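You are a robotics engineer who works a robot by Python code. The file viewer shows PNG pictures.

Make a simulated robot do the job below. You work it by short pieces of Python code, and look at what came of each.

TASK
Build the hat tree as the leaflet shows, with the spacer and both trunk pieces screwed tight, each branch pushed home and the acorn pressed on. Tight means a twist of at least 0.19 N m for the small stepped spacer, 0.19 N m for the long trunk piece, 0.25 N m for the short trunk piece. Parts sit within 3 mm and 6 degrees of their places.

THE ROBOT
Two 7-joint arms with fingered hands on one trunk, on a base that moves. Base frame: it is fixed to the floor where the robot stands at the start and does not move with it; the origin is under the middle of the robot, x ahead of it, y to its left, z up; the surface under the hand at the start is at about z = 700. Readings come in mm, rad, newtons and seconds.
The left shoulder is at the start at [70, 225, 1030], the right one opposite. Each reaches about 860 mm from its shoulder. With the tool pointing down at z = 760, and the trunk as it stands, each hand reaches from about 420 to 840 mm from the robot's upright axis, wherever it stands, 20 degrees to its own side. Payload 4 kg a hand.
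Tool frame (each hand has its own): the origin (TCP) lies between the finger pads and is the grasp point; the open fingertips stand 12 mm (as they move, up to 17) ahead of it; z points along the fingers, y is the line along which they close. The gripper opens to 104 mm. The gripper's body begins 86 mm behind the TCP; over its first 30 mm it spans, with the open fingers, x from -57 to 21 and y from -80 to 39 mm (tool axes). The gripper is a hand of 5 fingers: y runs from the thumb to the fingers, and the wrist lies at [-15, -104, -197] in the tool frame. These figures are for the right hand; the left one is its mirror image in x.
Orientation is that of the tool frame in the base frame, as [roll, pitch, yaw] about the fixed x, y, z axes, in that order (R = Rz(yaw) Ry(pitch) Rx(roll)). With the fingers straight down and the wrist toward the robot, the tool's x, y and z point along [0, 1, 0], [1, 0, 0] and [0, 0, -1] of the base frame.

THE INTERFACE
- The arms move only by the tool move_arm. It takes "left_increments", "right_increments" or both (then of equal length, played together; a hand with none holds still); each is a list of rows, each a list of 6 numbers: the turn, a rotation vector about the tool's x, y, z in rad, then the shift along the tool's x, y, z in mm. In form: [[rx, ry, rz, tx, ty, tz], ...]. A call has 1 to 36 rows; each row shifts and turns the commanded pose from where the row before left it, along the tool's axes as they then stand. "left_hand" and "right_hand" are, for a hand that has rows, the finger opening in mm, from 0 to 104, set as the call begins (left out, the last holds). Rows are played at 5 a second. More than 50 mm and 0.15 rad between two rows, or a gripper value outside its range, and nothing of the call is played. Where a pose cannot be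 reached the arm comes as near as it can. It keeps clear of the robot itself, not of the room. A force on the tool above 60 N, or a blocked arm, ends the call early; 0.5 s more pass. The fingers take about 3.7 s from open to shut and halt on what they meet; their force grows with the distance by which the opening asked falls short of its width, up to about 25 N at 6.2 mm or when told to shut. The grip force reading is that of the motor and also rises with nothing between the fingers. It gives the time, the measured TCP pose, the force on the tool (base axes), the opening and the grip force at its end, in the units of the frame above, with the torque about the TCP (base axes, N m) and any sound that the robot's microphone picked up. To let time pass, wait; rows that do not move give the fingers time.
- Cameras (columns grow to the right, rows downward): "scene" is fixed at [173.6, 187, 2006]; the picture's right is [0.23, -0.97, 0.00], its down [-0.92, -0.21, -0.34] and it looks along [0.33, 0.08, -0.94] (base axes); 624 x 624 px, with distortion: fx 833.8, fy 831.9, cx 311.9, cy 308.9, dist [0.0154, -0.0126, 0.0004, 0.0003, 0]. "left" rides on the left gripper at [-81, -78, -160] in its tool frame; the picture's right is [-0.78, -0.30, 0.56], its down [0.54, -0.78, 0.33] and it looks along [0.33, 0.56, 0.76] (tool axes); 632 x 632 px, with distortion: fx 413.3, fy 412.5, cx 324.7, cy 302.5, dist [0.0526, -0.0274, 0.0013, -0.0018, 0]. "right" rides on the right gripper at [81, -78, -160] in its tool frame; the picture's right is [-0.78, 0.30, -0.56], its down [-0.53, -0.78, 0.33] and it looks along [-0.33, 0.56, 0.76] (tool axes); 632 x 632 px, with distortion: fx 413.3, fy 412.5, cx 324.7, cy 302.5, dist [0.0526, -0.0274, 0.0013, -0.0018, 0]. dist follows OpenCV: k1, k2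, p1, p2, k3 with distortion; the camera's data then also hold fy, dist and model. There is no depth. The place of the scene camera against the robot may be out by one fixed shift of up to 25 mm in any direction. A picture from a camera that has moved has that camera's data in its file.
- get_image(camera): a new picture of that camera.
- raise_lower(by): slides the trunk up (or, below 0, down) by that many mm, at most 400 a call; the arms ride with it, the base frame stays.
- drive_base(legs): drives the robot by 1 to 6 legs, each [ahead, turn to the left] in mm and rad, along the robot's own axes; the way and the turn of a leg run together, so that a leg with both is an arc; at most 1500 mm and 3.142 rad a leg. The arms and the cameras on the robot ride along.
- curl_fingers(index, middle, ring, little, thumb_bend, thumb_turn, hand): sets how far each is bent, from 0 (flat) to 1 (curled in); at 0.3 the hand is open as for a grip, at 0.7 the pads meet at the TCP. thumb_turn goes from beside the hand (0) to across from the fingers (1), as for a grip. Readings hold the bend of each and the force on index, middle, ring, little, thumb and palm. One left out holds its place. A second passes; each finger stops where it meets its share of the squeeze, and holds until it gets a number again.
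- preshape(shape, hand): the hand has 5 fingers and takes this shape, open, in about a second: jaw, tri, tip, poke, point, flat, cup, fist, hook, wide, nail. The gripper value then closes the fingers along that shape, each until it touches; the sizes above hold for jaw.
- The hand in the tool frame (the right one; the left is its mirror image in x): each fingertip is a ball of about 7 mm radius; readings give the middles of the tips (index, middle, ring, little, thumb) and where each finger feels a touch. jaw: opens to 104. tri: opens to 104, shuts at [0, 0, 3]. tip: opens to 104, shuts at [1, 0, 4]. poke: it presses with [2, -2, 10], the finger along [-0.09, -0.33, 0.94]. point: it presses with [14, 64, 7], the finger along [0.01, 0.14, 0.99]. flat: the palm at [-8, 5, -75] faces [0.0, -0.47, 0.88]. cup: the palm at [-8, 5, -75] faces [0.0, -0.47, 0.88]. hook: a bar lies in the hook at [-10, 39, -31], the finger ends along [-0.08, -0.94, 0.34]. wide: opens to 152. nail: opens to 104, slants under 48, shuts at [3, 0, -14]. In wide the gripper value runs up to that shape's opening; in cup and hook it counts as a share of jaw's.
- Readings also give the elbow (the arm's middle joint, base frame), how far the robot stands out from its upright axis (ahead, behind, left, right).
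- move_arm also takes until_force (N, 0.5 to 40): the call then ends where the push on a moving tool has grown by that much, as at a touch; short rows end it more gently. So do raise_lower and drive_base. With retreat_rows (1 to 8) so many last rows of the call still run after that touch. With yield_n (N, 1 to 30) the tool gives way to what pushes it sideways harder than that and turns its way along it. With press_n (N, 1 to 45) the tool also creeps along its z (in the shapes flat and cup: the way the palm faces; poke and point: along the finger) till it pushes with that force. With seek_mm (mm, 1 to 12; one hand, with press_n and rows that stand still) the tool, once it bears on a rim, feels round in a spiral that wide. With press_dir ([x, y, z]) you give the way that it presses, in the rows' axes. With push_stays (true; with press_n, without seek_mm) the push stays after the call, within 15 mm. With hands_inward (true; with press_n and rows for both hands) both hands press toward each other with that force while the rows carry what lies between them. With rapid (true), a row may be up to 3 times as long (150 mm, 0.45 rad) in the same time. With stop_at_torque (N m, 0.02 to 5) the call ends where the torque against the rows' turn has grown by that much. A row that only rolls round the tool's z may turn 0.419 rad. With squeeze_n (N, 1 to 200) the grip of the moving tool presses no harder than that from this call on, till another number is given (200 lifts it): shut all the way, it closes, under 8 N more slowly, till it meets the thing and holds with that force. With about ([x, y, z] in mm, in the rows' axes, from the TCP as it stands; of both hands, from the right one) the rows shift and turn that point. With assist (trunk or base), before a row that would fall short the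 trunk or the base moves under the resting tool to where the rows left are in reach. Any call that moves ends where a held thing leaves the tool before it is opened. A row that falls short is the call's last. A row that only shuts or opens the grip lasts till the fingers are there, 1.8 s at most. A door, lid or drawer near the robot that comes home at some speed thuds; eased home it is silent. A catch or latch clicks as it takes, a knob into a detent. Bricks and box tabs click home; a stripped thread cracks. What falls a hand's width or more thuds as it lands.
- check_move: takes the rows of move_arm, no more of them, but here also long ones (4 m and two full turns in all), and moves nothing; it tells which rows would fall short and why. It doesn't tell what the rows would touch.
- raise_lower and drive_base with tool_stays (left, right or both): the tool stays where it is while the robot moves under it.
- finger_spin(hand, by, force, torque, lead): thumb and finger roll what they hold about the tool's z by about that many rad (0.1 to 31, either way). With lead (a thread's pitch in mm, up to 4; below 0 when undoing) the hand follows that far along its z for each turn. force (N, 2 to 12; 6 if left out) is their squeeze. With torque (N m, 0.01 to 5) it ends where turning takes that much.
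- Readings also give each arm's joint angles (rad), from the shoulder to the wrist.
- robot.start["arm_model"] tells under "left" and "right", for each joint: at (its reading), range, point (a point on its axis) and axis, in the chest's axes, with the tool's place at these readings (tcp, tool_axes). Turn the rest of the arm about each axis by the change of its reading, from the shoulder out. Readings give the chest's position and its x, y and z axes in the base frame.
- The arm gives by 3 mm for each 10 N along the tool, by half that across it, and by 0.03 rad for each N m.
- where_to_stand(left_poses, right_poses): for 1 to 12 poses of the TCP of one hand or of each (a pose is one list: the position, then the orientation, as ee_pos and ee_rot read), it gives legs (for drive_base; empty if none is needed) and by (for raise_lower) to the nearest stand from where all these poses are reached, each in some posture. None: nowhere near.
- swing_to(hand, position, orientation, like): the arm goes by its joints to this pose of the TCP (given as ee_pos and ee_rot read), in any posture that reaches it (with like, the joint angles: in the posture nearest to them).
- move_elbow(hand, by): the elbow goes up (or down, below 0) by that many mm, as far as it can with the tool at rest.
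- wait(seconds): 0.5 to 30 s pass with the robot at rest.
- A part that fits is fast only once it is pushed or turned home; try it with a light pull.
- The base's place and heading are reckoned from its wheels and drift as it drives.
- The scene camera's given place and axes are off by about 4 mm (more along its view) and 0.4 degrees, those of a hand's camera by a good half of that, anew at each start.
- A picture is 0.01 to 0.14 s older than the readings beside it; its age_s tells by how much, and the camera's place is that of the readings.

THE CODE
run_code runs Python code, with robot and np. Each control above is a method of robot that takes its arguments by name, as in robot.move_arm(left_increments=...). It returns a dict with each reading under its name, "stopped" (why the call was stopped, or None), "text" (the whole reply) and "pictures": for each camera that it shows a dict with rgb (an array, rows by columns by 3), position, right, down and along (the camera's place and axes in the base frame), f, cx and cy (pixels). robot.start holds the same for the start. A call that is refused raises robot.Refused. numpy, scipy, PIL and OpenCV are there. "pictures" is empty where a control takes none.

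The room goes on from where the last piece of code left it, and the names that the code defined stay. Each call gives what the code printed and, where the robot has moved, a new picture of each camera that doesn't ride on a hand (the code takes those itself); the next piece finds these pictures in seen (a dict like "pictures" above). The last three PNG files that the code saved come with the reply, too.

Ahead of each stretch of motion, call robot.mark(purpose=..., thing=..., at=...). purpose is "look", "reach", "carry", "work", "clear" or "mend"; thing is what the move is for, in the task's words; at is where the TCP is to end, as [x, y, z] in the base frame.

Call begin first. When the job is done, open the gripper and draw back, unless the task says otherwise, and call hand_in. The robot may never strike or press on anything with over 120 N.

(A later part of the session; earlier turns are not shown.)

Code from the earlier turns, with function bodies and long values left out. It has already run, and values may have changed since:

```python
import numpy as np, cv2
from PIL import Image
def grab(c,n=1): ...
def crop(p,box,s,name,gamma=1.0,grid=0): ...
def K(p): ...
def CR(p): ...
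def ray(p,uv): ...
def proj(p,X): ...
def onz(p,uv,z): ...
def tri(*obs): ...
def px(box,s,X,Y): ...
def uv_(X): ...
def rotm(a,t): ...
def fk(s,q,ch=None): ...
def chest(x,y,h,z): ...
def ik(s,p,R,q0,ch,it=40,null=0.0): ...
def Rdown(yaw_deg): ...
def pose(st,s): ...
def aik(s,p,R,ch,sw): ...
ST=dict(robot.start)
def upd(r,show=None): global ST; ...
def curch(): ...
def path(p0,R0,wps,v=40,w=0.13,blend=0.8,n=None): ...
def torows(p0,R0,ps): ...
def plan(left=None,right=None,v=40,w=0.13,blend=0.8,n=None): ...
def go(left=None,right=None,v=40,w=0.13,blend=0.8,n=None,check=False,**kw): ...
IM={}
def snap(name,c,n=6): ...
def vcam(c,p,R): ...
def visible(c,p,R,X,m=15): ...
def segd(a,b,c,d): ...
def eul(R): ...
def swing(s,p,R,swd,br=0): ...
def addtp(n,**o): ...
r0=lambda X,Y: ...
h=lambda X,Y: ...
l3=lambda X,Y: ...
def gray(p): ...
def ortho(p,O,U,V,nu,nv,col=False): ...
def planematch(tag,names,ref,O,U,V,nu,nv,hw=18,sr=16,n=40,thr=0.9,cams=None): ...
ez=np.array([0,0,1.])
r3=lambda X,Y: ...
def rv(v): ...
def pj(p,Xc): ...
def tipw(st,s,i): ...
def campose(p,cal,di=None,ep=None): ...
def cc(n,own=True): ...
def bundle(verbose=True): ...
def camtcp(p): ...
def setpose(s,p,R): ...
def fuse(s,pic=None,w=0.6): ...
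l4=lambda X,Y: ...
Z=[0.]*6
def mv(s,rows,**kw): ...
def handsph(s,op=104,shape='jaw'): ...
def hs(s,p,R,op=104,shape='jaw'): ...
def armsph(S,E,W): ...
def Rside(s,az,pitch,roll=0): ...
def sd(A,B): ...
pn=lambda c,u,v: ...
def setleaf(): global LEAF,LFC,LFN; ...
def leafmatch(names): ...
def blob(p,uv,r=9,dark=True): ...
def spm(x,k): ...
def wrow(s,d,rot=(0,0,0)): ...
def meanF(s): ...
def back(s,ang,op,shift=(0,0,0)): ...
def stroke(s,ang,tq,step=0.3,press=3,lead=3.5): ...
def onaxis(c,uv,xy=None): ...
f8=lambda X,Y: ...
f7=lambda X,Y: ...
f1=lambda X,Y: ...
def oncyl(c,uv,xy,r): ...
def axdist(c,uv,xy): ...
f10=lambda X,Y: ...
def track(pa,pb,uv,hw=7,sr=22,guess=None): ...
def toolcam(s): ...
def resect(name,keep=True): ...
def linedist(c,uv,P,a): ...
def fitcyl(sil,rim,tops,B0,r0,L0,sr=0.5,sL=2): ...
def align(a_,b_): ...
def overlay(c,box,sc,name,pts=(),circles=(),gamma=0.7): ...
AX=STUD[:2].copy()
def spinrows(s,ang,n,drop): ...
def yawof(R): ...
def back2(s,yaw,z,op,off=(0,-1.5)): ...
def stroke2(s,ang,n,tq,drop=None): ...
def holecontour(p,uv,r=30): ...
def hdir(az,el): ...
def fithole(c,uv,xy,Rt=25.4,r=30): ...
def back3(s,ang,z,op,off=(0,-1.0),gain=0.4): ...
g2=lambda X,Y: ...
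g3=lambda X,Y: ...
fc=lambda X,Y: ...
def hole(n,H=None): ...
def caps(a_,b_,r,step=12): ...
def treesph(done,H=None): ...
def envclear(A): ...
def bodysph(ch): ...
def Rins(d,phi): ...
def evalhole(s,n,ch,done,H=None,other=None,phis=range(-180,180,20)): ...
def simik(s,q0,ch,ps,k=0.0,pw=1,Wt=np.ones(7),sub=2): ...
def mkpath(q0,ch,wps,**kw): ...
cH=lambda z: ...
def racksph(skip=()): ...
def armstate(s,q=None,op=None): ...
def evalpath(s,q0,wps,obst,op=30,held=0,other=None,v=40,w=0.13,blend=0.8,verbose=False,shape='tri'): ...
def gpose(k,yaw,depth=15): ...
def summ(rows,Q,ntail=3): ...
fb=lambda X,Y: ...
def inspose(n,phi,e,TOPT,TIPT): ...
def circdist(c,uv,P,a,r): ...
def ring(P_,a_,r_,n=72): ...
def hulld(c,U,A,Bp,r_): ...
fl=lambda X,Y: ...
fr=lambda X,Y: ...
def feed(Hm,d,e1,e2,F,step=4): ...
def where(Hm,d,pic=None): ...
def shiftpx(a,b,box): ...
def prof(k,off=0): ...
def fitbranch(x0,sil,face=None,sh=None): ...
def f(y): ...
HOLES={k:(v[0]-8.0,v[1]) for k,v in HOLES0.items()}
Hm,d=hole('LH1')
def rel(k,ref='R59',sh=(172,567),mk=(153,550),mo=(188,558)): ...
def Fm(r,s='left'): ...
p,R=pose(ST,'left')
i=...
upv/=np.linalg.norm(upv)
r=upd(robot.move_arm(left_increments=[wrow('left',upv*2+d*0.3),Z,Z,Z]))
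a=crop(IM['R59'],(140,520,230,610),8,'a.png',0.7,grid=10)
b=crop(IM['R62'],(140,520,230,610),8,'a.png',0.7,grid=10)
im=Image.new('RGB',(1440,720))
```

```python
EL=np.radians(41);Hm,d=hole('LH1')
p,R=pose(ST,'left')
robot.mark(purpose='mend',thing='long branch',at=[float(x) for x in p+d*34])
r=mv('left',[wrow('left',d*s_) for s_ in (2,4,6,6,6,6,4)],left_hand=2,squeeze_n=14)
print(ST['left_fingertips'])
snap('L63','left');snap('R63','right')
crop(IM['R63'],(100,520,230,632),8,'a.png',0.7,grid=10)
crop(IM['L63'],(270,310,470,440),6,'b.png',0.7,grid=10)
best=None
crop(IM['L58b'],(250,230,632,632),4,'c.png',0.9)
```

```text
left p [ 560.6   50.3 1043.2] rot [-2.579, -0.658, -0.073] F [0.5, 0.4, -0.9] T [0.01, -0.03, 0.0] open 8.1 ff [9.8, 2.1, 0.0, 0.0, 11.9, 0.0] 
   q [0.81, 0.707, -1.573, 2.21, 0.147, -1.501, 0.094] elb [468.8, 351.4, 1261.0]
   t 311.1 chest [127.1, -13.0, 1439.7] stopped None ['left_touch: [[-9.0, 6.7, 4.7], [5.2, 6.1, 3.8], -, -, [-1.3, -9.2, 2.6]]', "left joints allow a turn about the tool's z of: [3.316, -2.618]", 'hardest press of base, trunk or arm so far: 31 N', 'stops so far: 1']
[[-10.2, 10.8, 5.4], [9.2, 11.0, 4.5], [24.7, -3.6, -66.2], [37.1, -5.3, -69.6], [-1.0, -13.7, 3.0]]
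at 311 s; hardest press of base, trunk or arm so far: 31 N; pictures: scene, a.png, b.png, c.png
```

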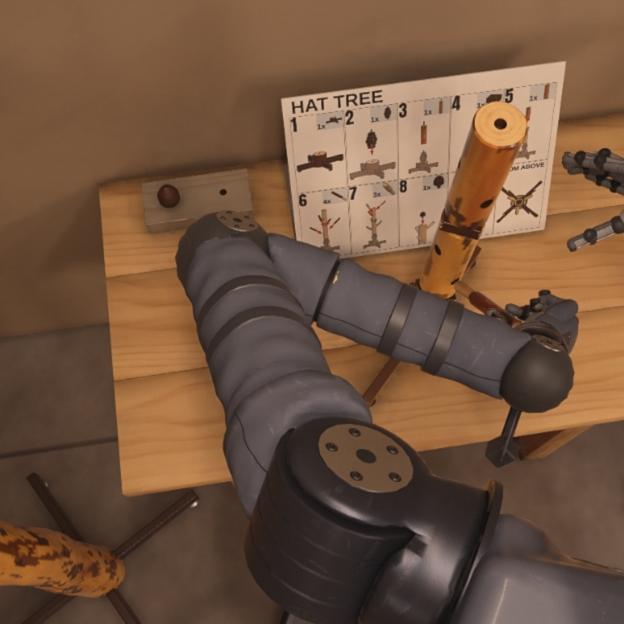

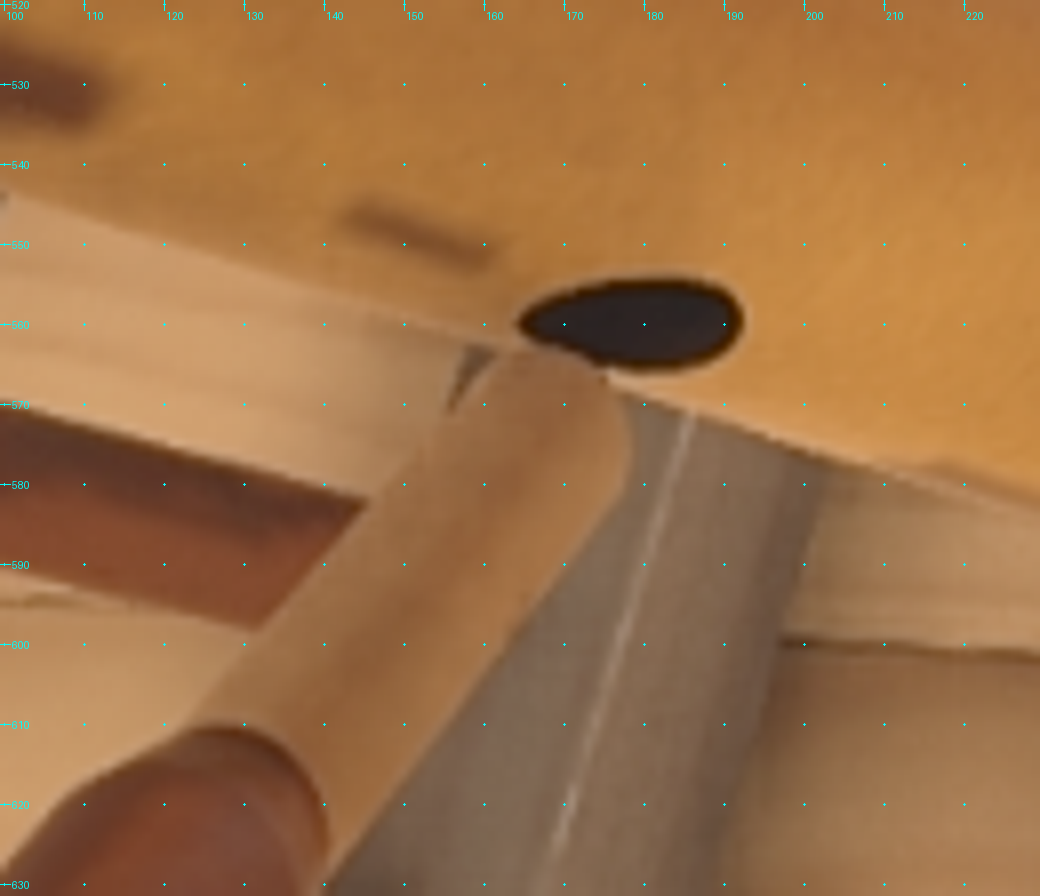

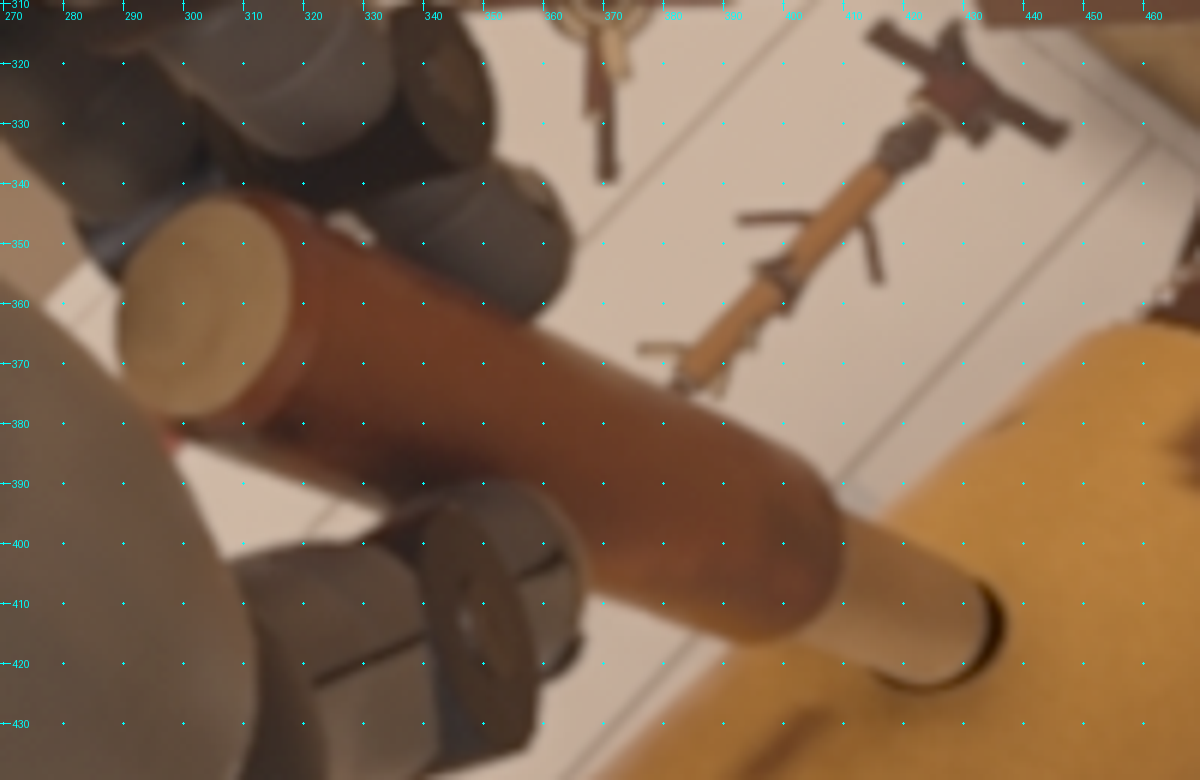

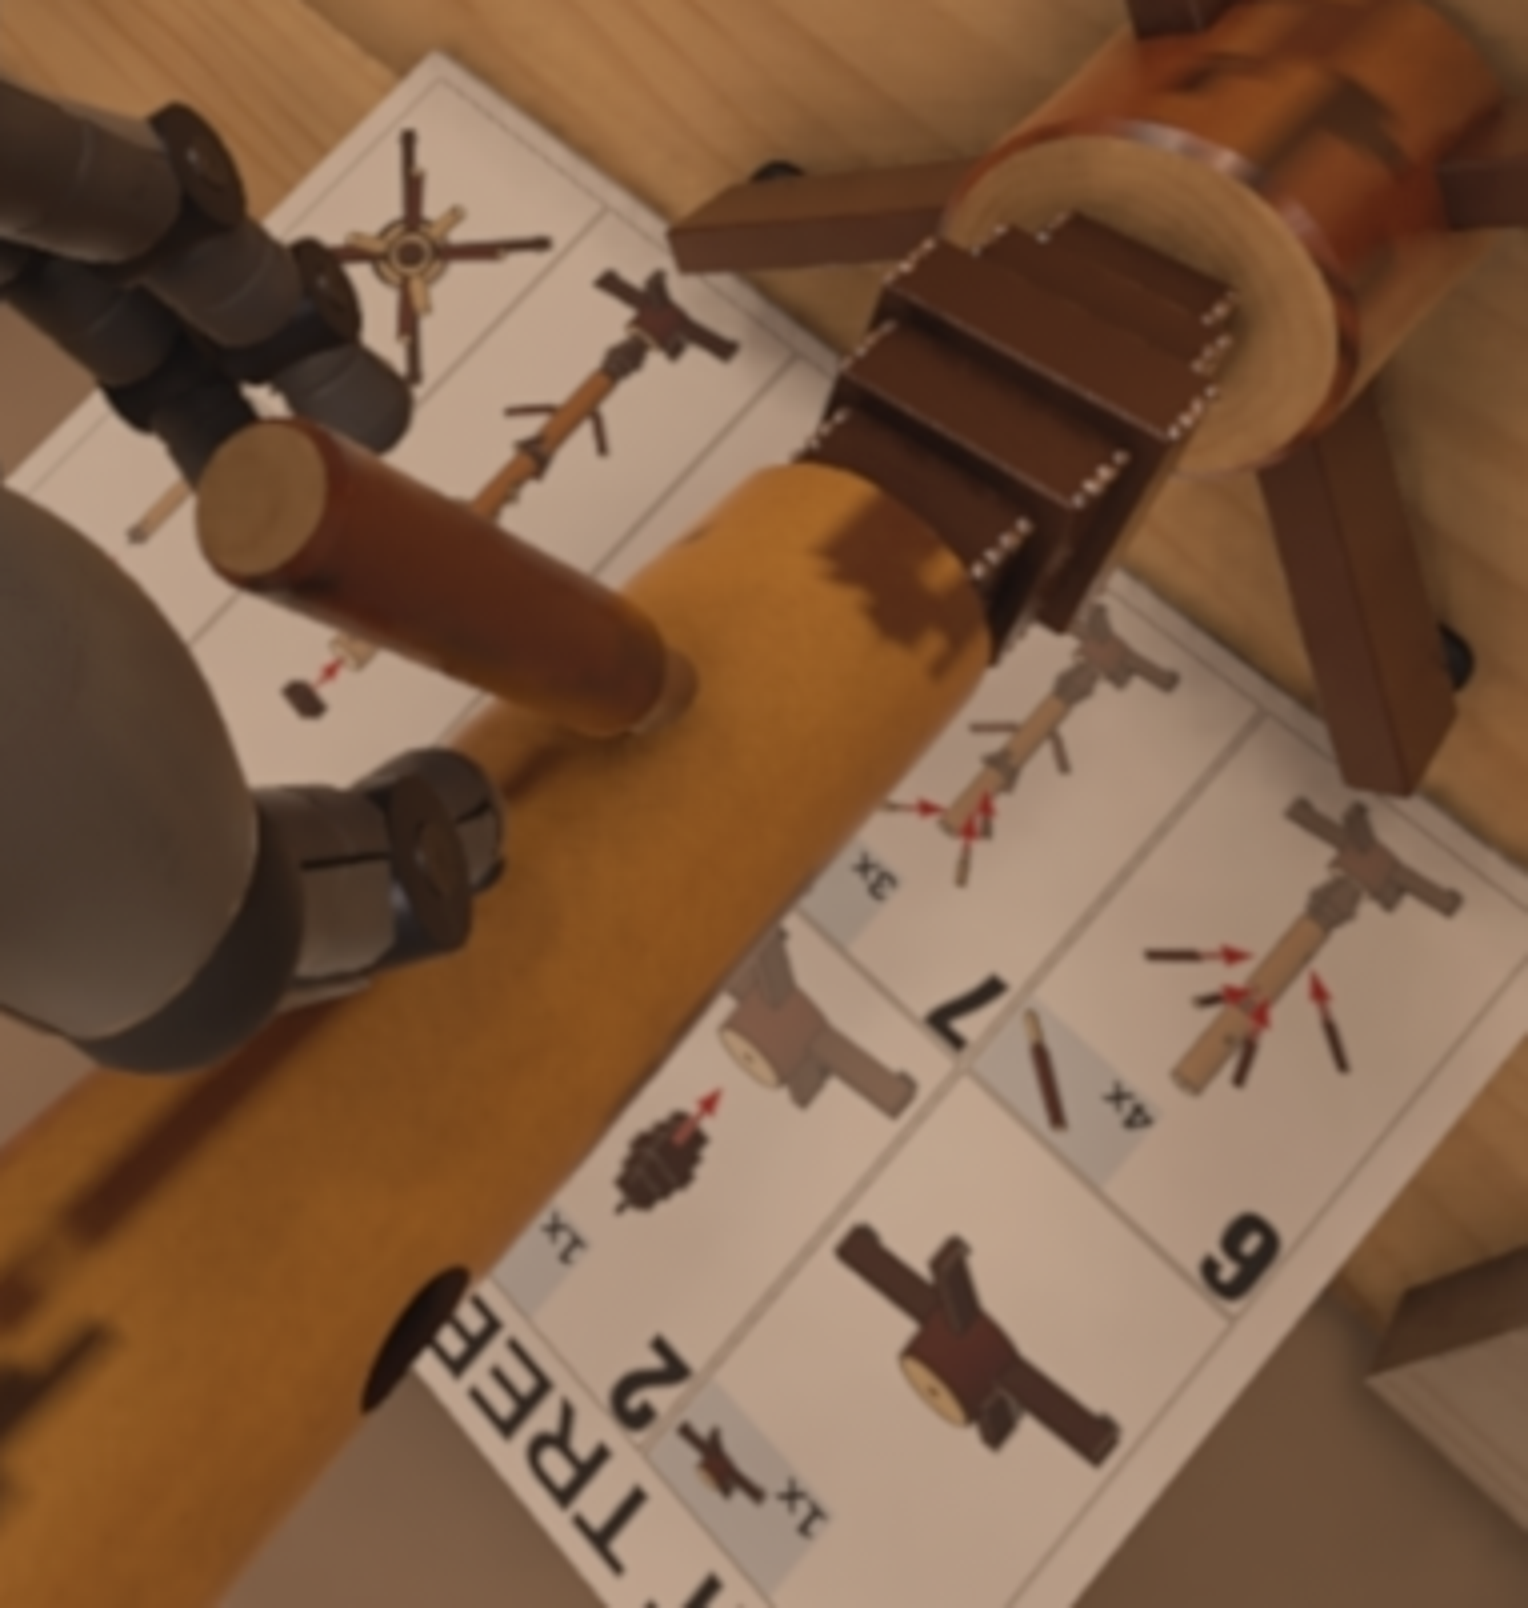

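```python
p,R=pose(ST,'left');p0=p.copy()
robot.mark(purpose='work',thing='long branch',at=[float(x) for x in p-d*38])
def rep(tag,r):
    snap(tag,'right',3);print(tag,r['stopped'] and r['stopped'][:40],Fm(r),rel(tag)[:2],ST['left_finger forces'],((pose(ST,'left')[0]-p0)@d).round(1),[l for l in r['text'].split('\n') if 'sound' in l or 'heard' in l or 'click' in l])
r=upd(robot.move_arm(left_increments=[wrow('left',-d*4)]*8,until_force=4));rep('R64_0',r)
if not r['stopped']:
    pd=[float(x) for x in pose(ST,'left')[1].T@(-d)]
    for i in range(1,9):
        r=upd(robot.move_arm(left_increments=[wrow('left',-d*1.5),Z,Z,Z]));rep('R64_%d'%i,r)
        if Fm(r)[0]>6.5: break
```

```text
R64_0 None (1.3, array([ 0.1, -0.1,  0.1])) (np.float64(4.3), array([-0.03, -0.05])) [11.4, 3.3, 0.0, 0.0, 13.0, 0.0] -32.1 []
R64_1 None (0.1, array([ 0.2, -0.2,  0. ])) (np.float64(2.96), array([ 0.05, -0.15])) [11.0, 3.7, 0.1, 0.0, 12.4, 0.1] -33.0 []
R64_2 None (0.0, array([-0. , -0.1, -0.1])) (np.float64(0.92), array([ 0.06, -0.11])) [11.5, 3.3, 0.1, 0.0, 12.7, 0.1] -34.4 []
R64_3 None (0.4, array([-0.3,  0.1, -0.2])) (np.float64(-0.59), array([-0.01, -0.3 ])) [11.4, 3.4, 0.1, 0.0, 12.7, 0.0] -36.5 []
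R64_4 None (3.1, array([ 0. , -0.2, -0.1])) (np.float64(-0.59), array([ 0.18, -1.03])) [11.6, 3.4, 0.1, 0.1, 12.9, 0.0] -36.8 []
R64_5 None (4.5, array([-0.1, -0.1, -0.1])) (np.float64(-0.54), array([ 0.31, -1.11])) [11.8, 3.5, 0.1, 0.0, 13.3, 0.1] -36.9 []
R64_6 None (6.5, array([0.3, 0.1, 0.3])) (np.float64(-0.64), array([ 0.88, -2.23])) [12.3, 3.5, 0.0, 0.1, 14.1, 0.0] -37.2 []
R64_7 None (7.7, array([0.2, 0.1, 0.3])) (np.float64(-0.4), array([ 1.1, -2.5])) [12.5, 3.4, 0.1, 0.0, 14.4, 0.1] -37.1 []
at 319 s; hardest press of base, trunk or arm so far: 31 N; pictures: scene
```

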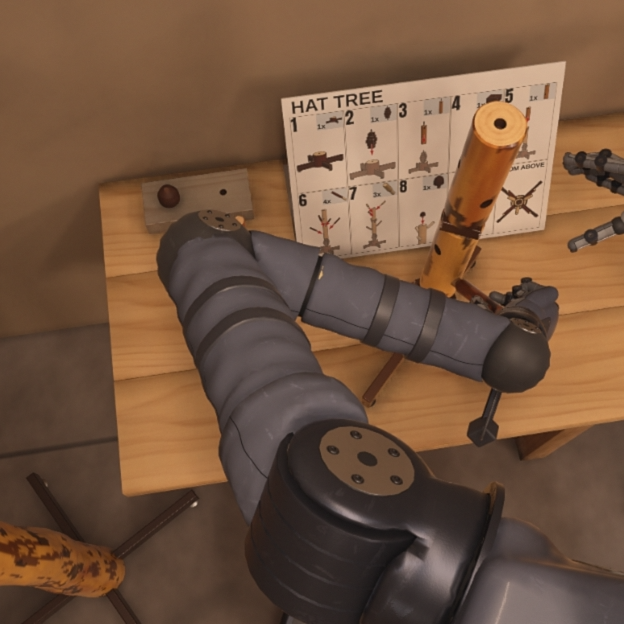

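```python
r=upd(robot.move_arm(left_increments=[wrow('left',d*2.5)]*3+[Z,Z,Z,Z]));rep('R65_0',r)
a=crop(IM['R64_3'],(140,520,230,610),8,'a.png',0.7,grid=10);b=crop(IM['R65_0'],(140,520,230,610),8,'a.png',0.7,grid=10)
im=Image.new('RGB',(1440,720));im.paste(a,(0,0));im.paste(b,(720,0));im.save('a.png')
```

```text
R65_0 None (0.0, array([-0.1, -0.1, -0.2])) (np.float64(1.52), array([-0.03, -0.03])) [11.6, 2.9, 0.1, 0.1, 12.5, 0.0] -34.0 []
at 321 s; hardest press of base, trunk or arm so far: 31 N; pictures: scene, a.png
```

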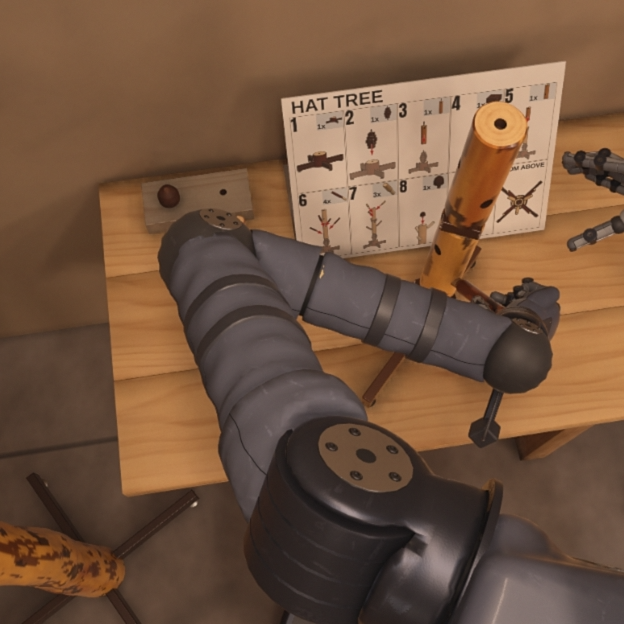

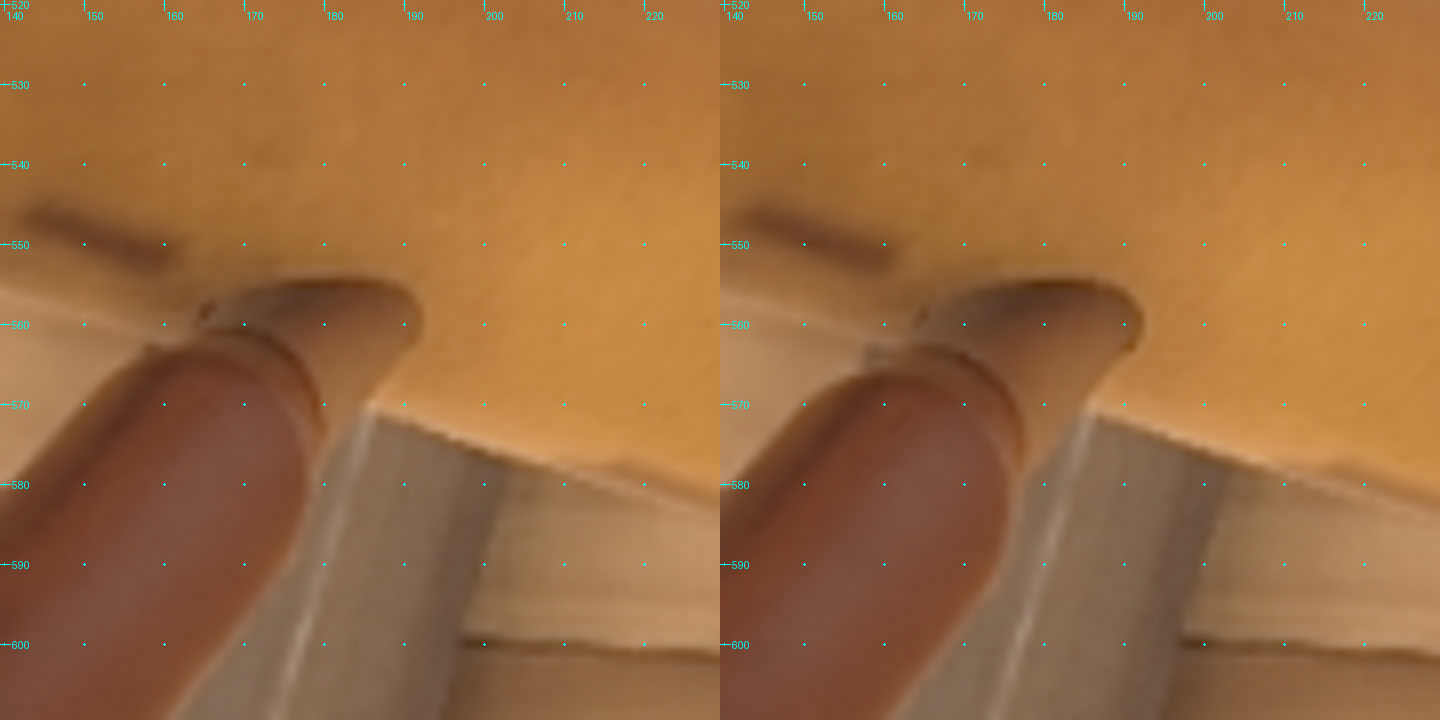

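```python
p,R=fuse('left');
cL=resect('L63');tc=toolcam('left')
ftop=onz(tc,px((270,310),6,204,306),-24);print('top in tool',ftop,'=> along',(p+R@ftop-Hm)@d,(p+R@ftop-Hm)-d*((p+R@ftop-Hm)@d))
FT=np.array([0.09,-0.33,0.94]);FT/=np.linalg.norm(FT);PK=np.array([-2,-2,10.])
def pokepose(Top,d,R,gap):
    Rg=align(R@FT,-d)@R;return Top+d*gap-Rg@PK,Rg
Top=Hm+d*103
ch=curch();qL=np.array(ST['left_joint angles']);qR=np.array(ST['right_joint angles'])
for az in (96,102):
  RH=Rside('right',az,15);pH=np.r_[AX,1050]
  rows,QR=evalpath('right',qR,[(pH-RH[:,2]*60,RH),(pH,RH)],treesph(['LH1']),op=90,shape='jaw');print(az,summ(rows,QR))
  oth=armstate('right',QR[-1],90)
  for dphi in (-20,0,20,40):
    R1=R@rotm([0,0,1],np.radians(dphi))
    rows,Q=evalpath('left',qL,[(p+d*40,R),pokepose(Top,d,R1,14),pokepose(Top,d,R1,-5)],treesph([]),op=34,other=oth);print('  ',dphi,summ(rows,Q))
  c=vcam('right',pH,RH);print(proj(c,np.array([Hm,Hm+d*11,Top])),[proj(c,hole(n)[0]).round() for n in HOLES])
```

```text
lf {'L63': 23}
L63 23 [ 0.1 -0.2  0.5  0.2 -1.3 -0.5]
top in tool [  0.073   4.258 -24.   ] => along 101.69691521916616 [ 2.55  -4.67  -1.374]
96 n6 arm91 body68 hand16 held37 oth999 marg31 err0 j6[-0.76 -0.47] dq0.17
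   -20 n7 arm119 body98 hand48 held48 oth-8 marg20 err0 j6[-1.47 -1.01] dq0.13
   0 n6 arm110 body114 hand47 held47 oth-8 marg23 err0 j6[-1.47 -0.95] dq0.18
   20 n7 arm65 body115 hand48 held48 oth-8 marg28 err0 j6[-1.47 -1.04] dq0.16
   40 n9 arm28 body115 hand39 held48 oth-8 marg31 err0 j6[-1.48 -1.24] dq0.16
[[422.903 493.982]
 [422.38  504.264]
 [413.79  667.759]] [array([423., 494.]), array([353., 385.]), array([277., 410.]), array([306., 294.]), array([-78., 143.]), array([-171.,   32.]), array([-56., -59.])]
102 n6 arm99 body73 hand16 held41 oth999 marg29 err0 j6[-0.78 -0.60] dq0.12
   -20 n7 arm119 body98 hand48 held48 oth3 marg20 err0 j6[-1.47 -1.01] dq0.13
   0 n6 arm110 body114 hand47 held47 oth3 marg23 err0 j6[-1.47 -0.95] dq0.18
   20 n7 arm65 body115 hand48 held48 oth3 marg28 err0 j6[-1.47 -1.04] dq0.16
   40 n9 arm28 body115 hand39 held48 oth3 marg31 err0 j6[-1.48 -1.24] dq0.16
[[418.535 496.383]
 [416.285 507.576]
 [380.887 682.177]] [array([419., 496.]), array([357., 383.]), array([276., 406.]), array([306., 298.]), array([-83., 150.]), array([-163.,   27.]), array([-28., -32.])]
at 321 s; hardest press of base, trunk or arm so far: 31 N; pictures: none, as the robot has not moved
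```

```python
RH=Rside('right',100,15);pH=np.r_[AX,1052]
rows,QR=evalpath('right',qR,[(pH-RH[:,2]*60,RH),(pH,RH)],treesph(['LH1']),op=80,shape='jaw',verbose=True)
oth=armstate('right',QR[-1],50)
for dphi in (-20,-10,0,10,20):
    R1=R@rotm([0,0,1],np.radians(dphi))
    rows,Q=evalpath('left',qL,[(p+d*40,R),pokepose(Top,d,R1,14),pokepose(Top,d,R1,-5)],treesph([]),op=34,other=oth);print('  ',dphi,rows[:,4].round(), sd(hs('left',p+d*14,R1,34,'tri'),oth).round())
```

```text
arm  229  201  173  144  109   97
 body  119  108   98   87   75   72
 hand   97   68   44   26   11   11
 held   97   68   44   26   11   11
other  999  999  999  999  999  999
 marg   40   41   41   39   32   30
  err    0    0    0    0    0    0
 elbz 1184 1168 1156 1149 1149 1150
q [ 0.44 -0.1  -0.79  1.05  1.64 -0.56 -0.08]
   -20 [-1. 10. 12. 13. 14. 12. 11.] 0.0
   -10 [-1. 11. 14. 15. 13. 12.] 3.0
   0 [-1. 10. 14. 17. 16. 14.] -1.0
   10 [-1. 11. 15. 18. 15. 11.] -5.0
   20 [-1. 10. 13. 13. 13. 10.  5.] -6.0
at 321 s; hardest press of base, trunk or arm so far: 31 N; pictures: none, as the robot has not moved
```

```python
for az,pit,z in [(108,15,1055),(114,15,1055),(110,22,1055),(100,0,1075),(105,10,1200),(100,20,1200)]:
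    RH=Rside('right',az,pit);pH=np.r_[AX,z]
    rr,QR=evalpath('right',qR,[(pH-RH[:,2]*60,RH),(pH,RH)],treesph(['LH1']),op=80,shape='jaw')
    oth=armstate('right',QR[-1],50);R1=R@rotm([0,0,1],np.radians(-5))
    rows,Q=evalpath('left',qL,[(p+d*40,R),pokepose(Top,d,R1,14),pokepose(Top,d,R1,-5)],treesph([]),op=34,other=oth)
    print(az,pit,z,summ(rr,QR),rows[:,4].round(), sd(hs('left',p+d*14,R1,34,'tri'),oth).round(),proj(vcam('right',pH,RH),Hm+d*11).round())
```

```text
108 15 1055 n6 arm109 body81 hand11 held46 oth999 marg26 err0 j6[-0.81 -0.73] dq0.07 [14. 26. 33. 35. 32. 29.] 16.0 [415. 514.]
114 15 1055 n6 arm119 body88 hand11 held48 oth999 marg22 err0 j6[-0.94 -0.81] dq0.06 [23. 38. 41. 41. 35. 32.] 23.0 [409. 515.]
110 22 1055 n6 arm116 body92 hand11 held46 oth999 marg30 err0 j6[-0.79 -0.70] dq0.09 [16. 25. 32. 36. 34. 29.] 17.0 [397. 512.]
100 0 1075 n6 arm93 body52 hand11 held48 oth999 marg20 err0 j6[-0.80 -0.73] dq0.09 [ 2. 10. 13. 16. 14. 11.] 3.0 [484. 527.]
105 10 1200 n8 arm151 body112 hand11 held43 oth999 marg41 err0 j6[-0.79 -0.61] dq0.16 [70. 65. 62. 61. 63. 64.] 70.0 [556. 596.]
100 20 1200 n9 arm146 body121 hand11 held37 oth999 marg44 err0 j6[-0.77 -0.63] dq0.19 [76. 70. 69. 67. 67. 67.] 77.0 [500. 580.]
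at 321 s; hardest press of base, trunk or arm so far: 31 N; pictures: none, as the robot has not moved
```

```python
p,R=pose(ST,'left')
robot.mark(purpose='work',thing='long branch',at=[float(x) for x in p-d*3])
upd(robot.move_arm(left_increments=[wrow('left',-d*3)]))
upd(robot.move_arm(left_increments=[Z],left_hand=36))
snap('R66','right',3);snap('L66','left',4);print(rel('R66'))
RH=Rside('right',110,20);pH=np.r_[AX,1057]+RH[:,2]*1
p,R=pose(ST,'left');R1=R@rotm([0,0,1],np.radians(-5));pp=pokepose(Top,d,R1,22)
robot.mark(purpose='reach',thing='long branch',at=[float(x) for x in pp[0]])
go(left=[(p+d*44,R),pp],right=[(pH-RH[:,2]*60,RH),(pH,RH)],v=25,w=0.11,blend=0.5,right_hand=80)
snap('L67','left');snap('R67','right')
crop(IM['L67'],(0,0,632,632),1.5,'a.png',0.8);crop(IM['R67'],(0,0,632,632),1.5,'b.png',0.8)
```

```text
(np.float64(-0.23), array([-0.08,  0.  ]), array([0.1, 0.1]))
left p [ 549.7   41.1 1062.7] rot [-2.986, -0.629, 0.048] F [0.3, 0.0, -0.4] T [-0.01, -0.03, 0.02] open 36.9 ff [0.1, 0.0, 0.0, 0.0, 0.1, 0.0] 
   q [0.763, 0.949, -1.525, 2.332, 0.103, -1.051, 0.168] elb [433.9, 415.0, 1289.1]
right p [ 644.1  124.2 1057. ] rot [-3.132, -1.216, 1.911] F [0.5, 0.0, 0.1] T [-0.05, -0.02, 0.0] open 77.0 ff [0.0, 0.0, 0.0, 0.0, 0.0, 0.0] 
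   q [0.63, -0.058, -0.983, 0.951, 1.817, -0.635, -0.122] elb [352.5, -254.8, 1180.8]
   t 326.0 chest [126.1, -13.5, 1439.6] stopped None ["left joints allow a turn about the tool's z of: [4.014, -2.967]", "right joints allow a turn about the tool's z of: [1.571, -0.349]", 'hardest press of base, trunk or arm so far: 31 N', 'stops so far: 1']
   err left [0.114 0.922 2.281] [-0.002 -0.001 -0.001]
   err right [ 1.487 -0.113  0.342] [-0.007  0.001  0.   ]
at 326 s; hardest press of base, trunk or arm so far: 31 N; pictures: scene, a.png, b.png
```

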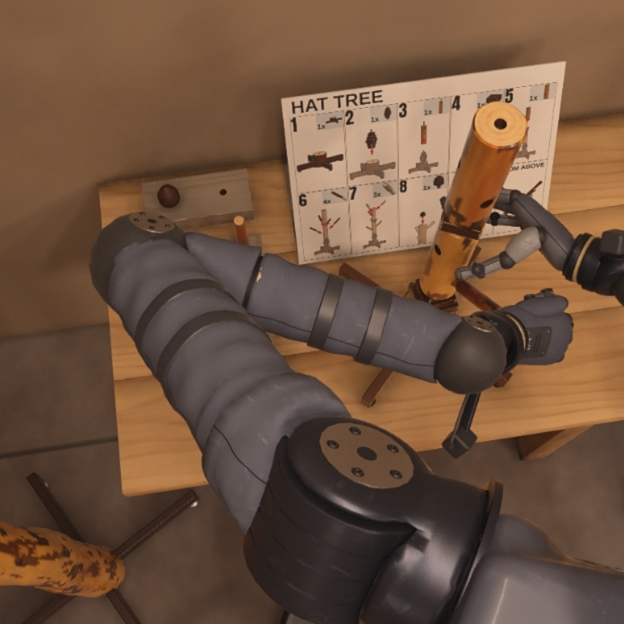

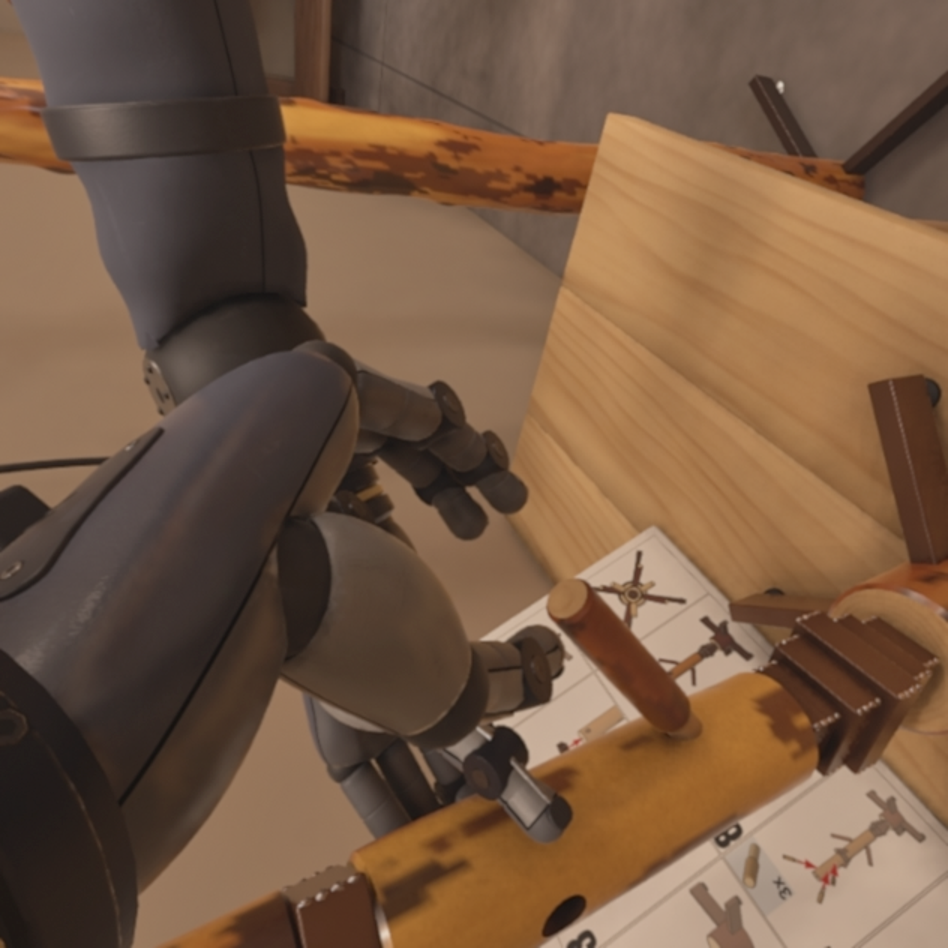

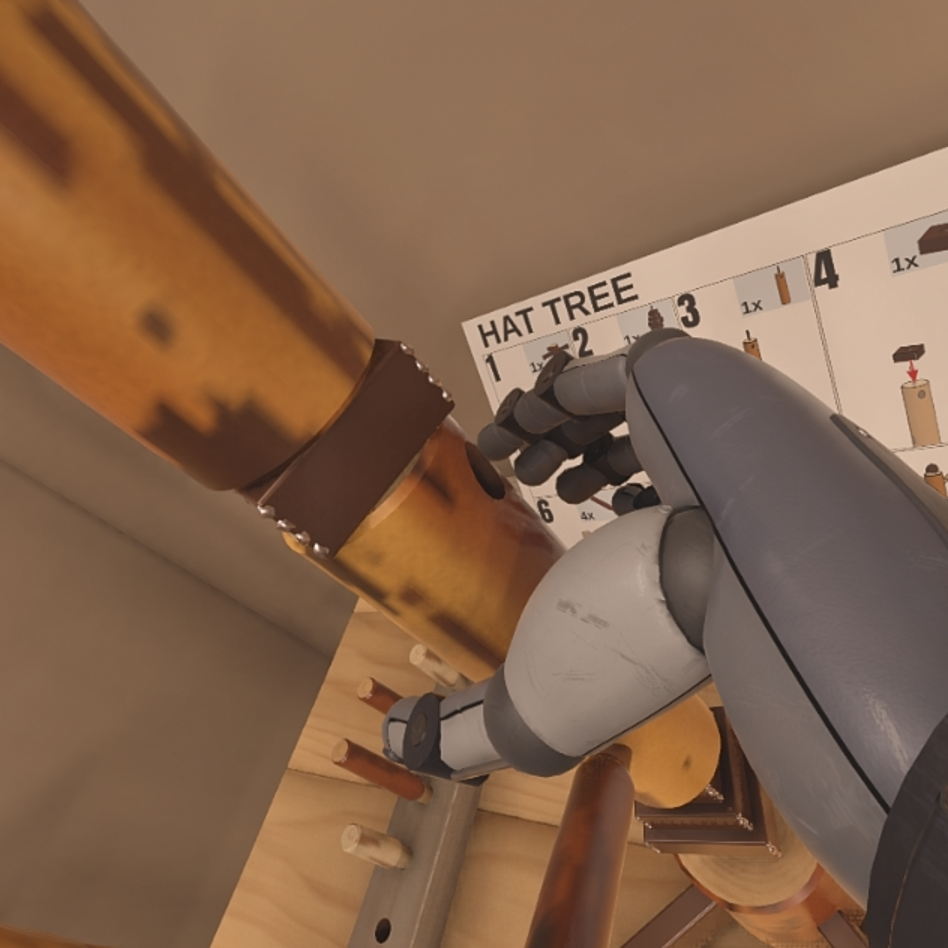

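```python
robot.mark(purpose='reach',thing='long trunk piece',at=[float(x) for x in pH])
r=upd(robot.move_arm(right_increments=[Z],right_hand=0,squeeze_n=16),'right');print(ST['right_fingertips'])
robot.mark(purpose='reach',thing='long branch',at=[float(x) for x in pp[0]])
r=upd(robot.preshape(shape='poke',hand='left'),'left');print(ST['left_fingertips'])
snap('L68','left',10);snap('R68','right',10)
cL=resect('L68');cR=resect('R68')
crop(IM['L68'],(300,320,500,520),5,'a.png',0.7,grid=10);crop(IM['R68'],(300,440,500,632),5,'b.png',0.7,grid=10)
```

```text
right p [ 643.9  124.2 1057. ] rot [-3.129, -1.214, 1.909] F [1.1, -1.1, 0.9] T [0.0, -0.05, 0.06] open 45.9 ff [7.7, 4.5, 2.6, 0.1, 14.8, 0.0] 
   q [0.63, -0.058, -0.983, 0.951, 1.817, -0.637, -0.126] elb [352.5, -254.8, 1180.8]
   t 327.8 chest [126.1, -13.2, 1439.6] stopped None ['left_mean force: [0.08, -0.09, -0.05]', 'right_mean force: [0.17, 0.25, 0.01]', 'right_touch: [[5.8, 24.4, 2.8], [-10.9, 24.5, 3.2], [-26.7, 23.2, 2.5], -, [0.2, -26.1, 2.4]]', "right joints allow a turn about the tool's z of: [1.571, -0.349]", 'hardest press of base, trunk or arm so far: 31 N', 'stops so far: 1']
[[6.2, 28.9, 4.5], [-11.0, 29.5, 3.4], [-28.5, 28.2, 0.4], [-43.2, 41.6, -11.9], [0.8, -31.2, 3.2]]
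left p [ 549.8   41.5 1062.9] rot [-2.986, -0.629, 0.048] F [0.0, 0.1, 0.6] T [0.02, 0.01, -0.02] open 0.0 ff [0.1, 0.0, 0.0, 0.1, 0.0, 0.0] 
   q [0.764, 0.949, -1.524, 2.332, 0.103, -1.052, 0.168] elb [433.9, 415.0, 1289.1]
   t 329.4 chest [126.0, -13.1, 1439.6] stopped None ['right_touch: [[5.5, 24.4, 3.1], [-10.8, 24.7, 3.2], [-27.3, 22.0, 2.3], -, [0.3, -26.4, 3.0]]', 'hardest press of base, trunk or arm so far: 31 N', 'stops so far: 1']
[[-1.6, 6.3, 5.9], [8.5, -3.5, -42.0], [25.5, -7.0, -53.1], [37.4, -9.4, -56.6], [-10.0, 0.3, -39.6]]
lf {'L68': 9}
L68 9 [ 0.3 -0.2  0.2  0.4 -1.2 -1.4]
lf {'R68': 4}
R68 4 [ 0.   0.2  0.4  0.5 -0.8  0.5]
at 329 s; hardest press of base, trunk or arm so far: 31 N; pictures: scene, a.png, b.png
```

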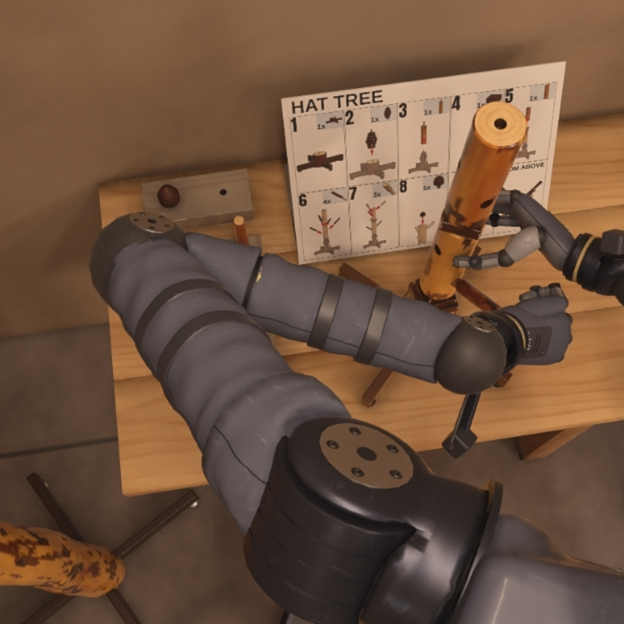

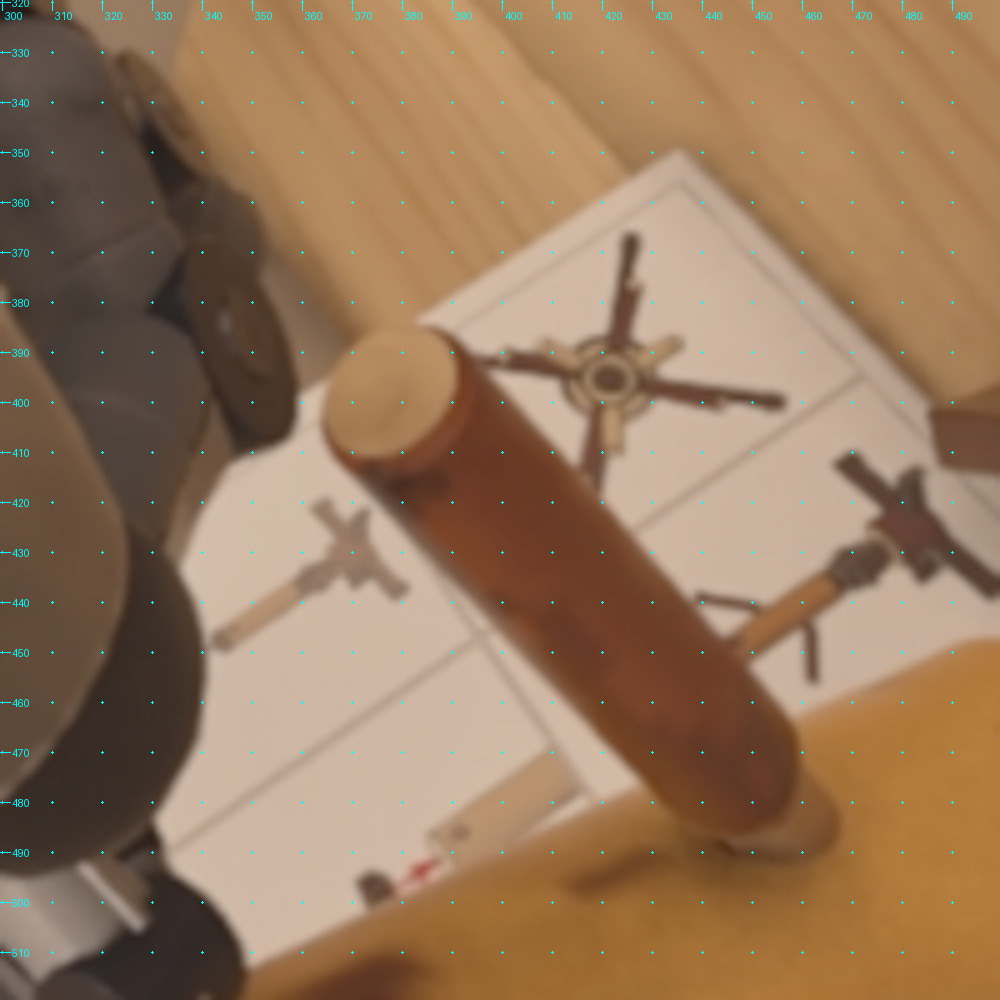

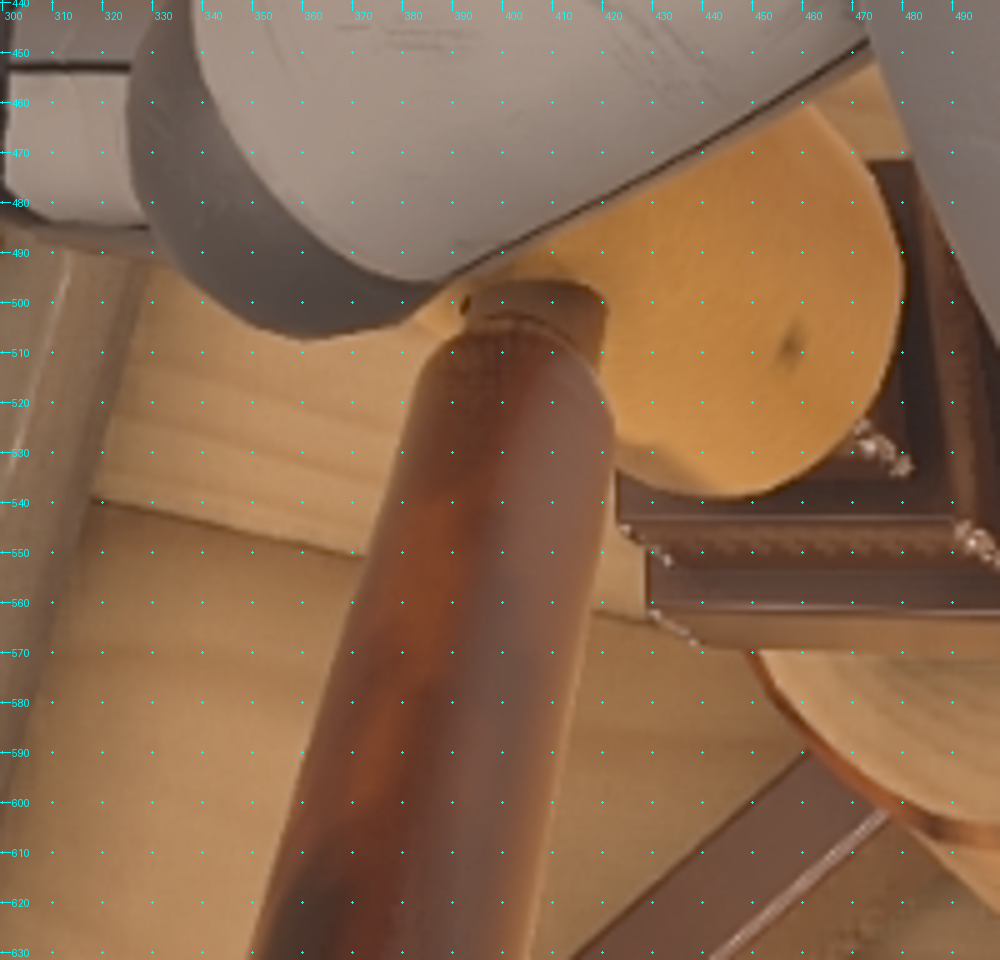

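```python
print(ST['time'],ST['left_fingertips'])
Lp=[px((300,320),5,*u) for u in [(520,398),(620,522),(700,618),(400,525),(520,650),(620,762)]]
Rp=[px((300,440),5,*u) for u in [(398,440),(352,610),(254,940),(600,560),(565,750),(530,940)]]
face=[px((300,320),5,*u) for u in [(322,412),(340,362),(378,333),(415,325),(447,340),(460,378),(442,425),(405,452),(365,460),(335,446)]]
x,res=fitbranch(np.r_[Hm+d*103,np.radians([-138,42]),9.3,8],[(cL,Lp),(cR,Rp)],(cL,face));print(x[:3],np.degrees(x[3:5]),x[5:],res.round(2))
T=x[:3];a=hdir(x[3],x[4]);print('top az',np.degrees(np.arctan2(T[1]-AX[1],T[0]-AX[0])),'rad',np.linalg.norm(T[:2]-AX),T-Top)
p,R=fuse('left',IM['L68']);print(R.T@(T-p))
```

```text
329.4 [[-1.6, 6.3, 5.9], [8.5, -3.5, -42.0], [25.5, -7.0, -53.1], [37.4, -9.4, -56.6], [-10.0, 0.3, -39.6]]
[ 563.496   51.325 1035.9  ] [-137.709   39.488] [9.328 7.864] [ 0.3  -0.07 -0.15 -0.46 -0.47  0.16  0.49  0.01 -0.13  0.53  0.06 -0.29
  0.22  0.09 -0.21 -0.12 -0.13 -0.06  0.07 -0.13  0.07  0.21]
top az -137.77000377790228 rad 107.28298657951485 [-2.328 -3.616 -1.174]
[-3.96  -5.133 30.386]
at 329 s; hardest press of base, trunk or arm so far: 31 N; pictures: none, as the robot has not moved
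```

```python
r=robot.get_image(camera='left');print(r.get('left_fingertips'))
ft=np.array(r.get('left_fingertips',ST['left_fingertips'])[0])
dd=hdir(x[3],np.radians(41))
dl=T+dd*(7+5)-(p+R@ft);print(dl)
robot.mark(purpose='work',thing='long branch',at=[float(v) for v in p+dl-dd*8])
r=mv('left',[wrow('left',dl/2)]*2);print(ST['left_fingertips'])
snap('L69','left',6);snap('R69','right',6)
p,R=fuse('left',IM['L69']);ft=np.array(ST['left_fingertips'][0]);e_=p+R@ft-T;print(e_@dd,e_-dd*(e_@dd))
c=cc('L69');overlay(c,(280,320,480,500),5,'a.png',pts=[p+R@ft,T],circles=[(p+R@ft,c['along'],7)])
```

```text
None
[  3.802   9.516 -11.669]
left p [ 554.    48.7 1051.5] rot [-2.986, -0.629, 0.05] F [-0.5, 0.3, 0.0] T [0.02, 0.0, 0.01] open 0.0 ff [0.1, 0.0, 0.1, 0.0, 0.0, 0.1] 
   q [0.745, 0.972, -1.527, 2.307, 0.084, -1.005, 0.171] elb [430.2, 420.3, 1293.2]
   t 330.8 chest [126.1, -13.1, 1439.6] stopped None ['right_touch: [[5.7, 24.3, 4.5], [-10.6, 24.0, 3.0], [-26.7, 22.8, 2.3], -, [0.1, -27.5, 3.1]]', "left joints allow a turn about the tool's z of: [4.014, -2.967]", 'hardest press of base, trunk or arm so far: 31 N', 'stops so far: 1']
[[-1.7, 1.2, 2.6], [9.2, -4.6, -46.6], [25.2, -6.9, -55.4], [37.6, -7.9, -62.1], [-6.9, -2.8, -41.3]]
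15.294129447513255 [-1.239  4.147  2.156]
at 331 s; hardest press of base, trunk or arm so far: 31 N; pictures: scene, a.png
```

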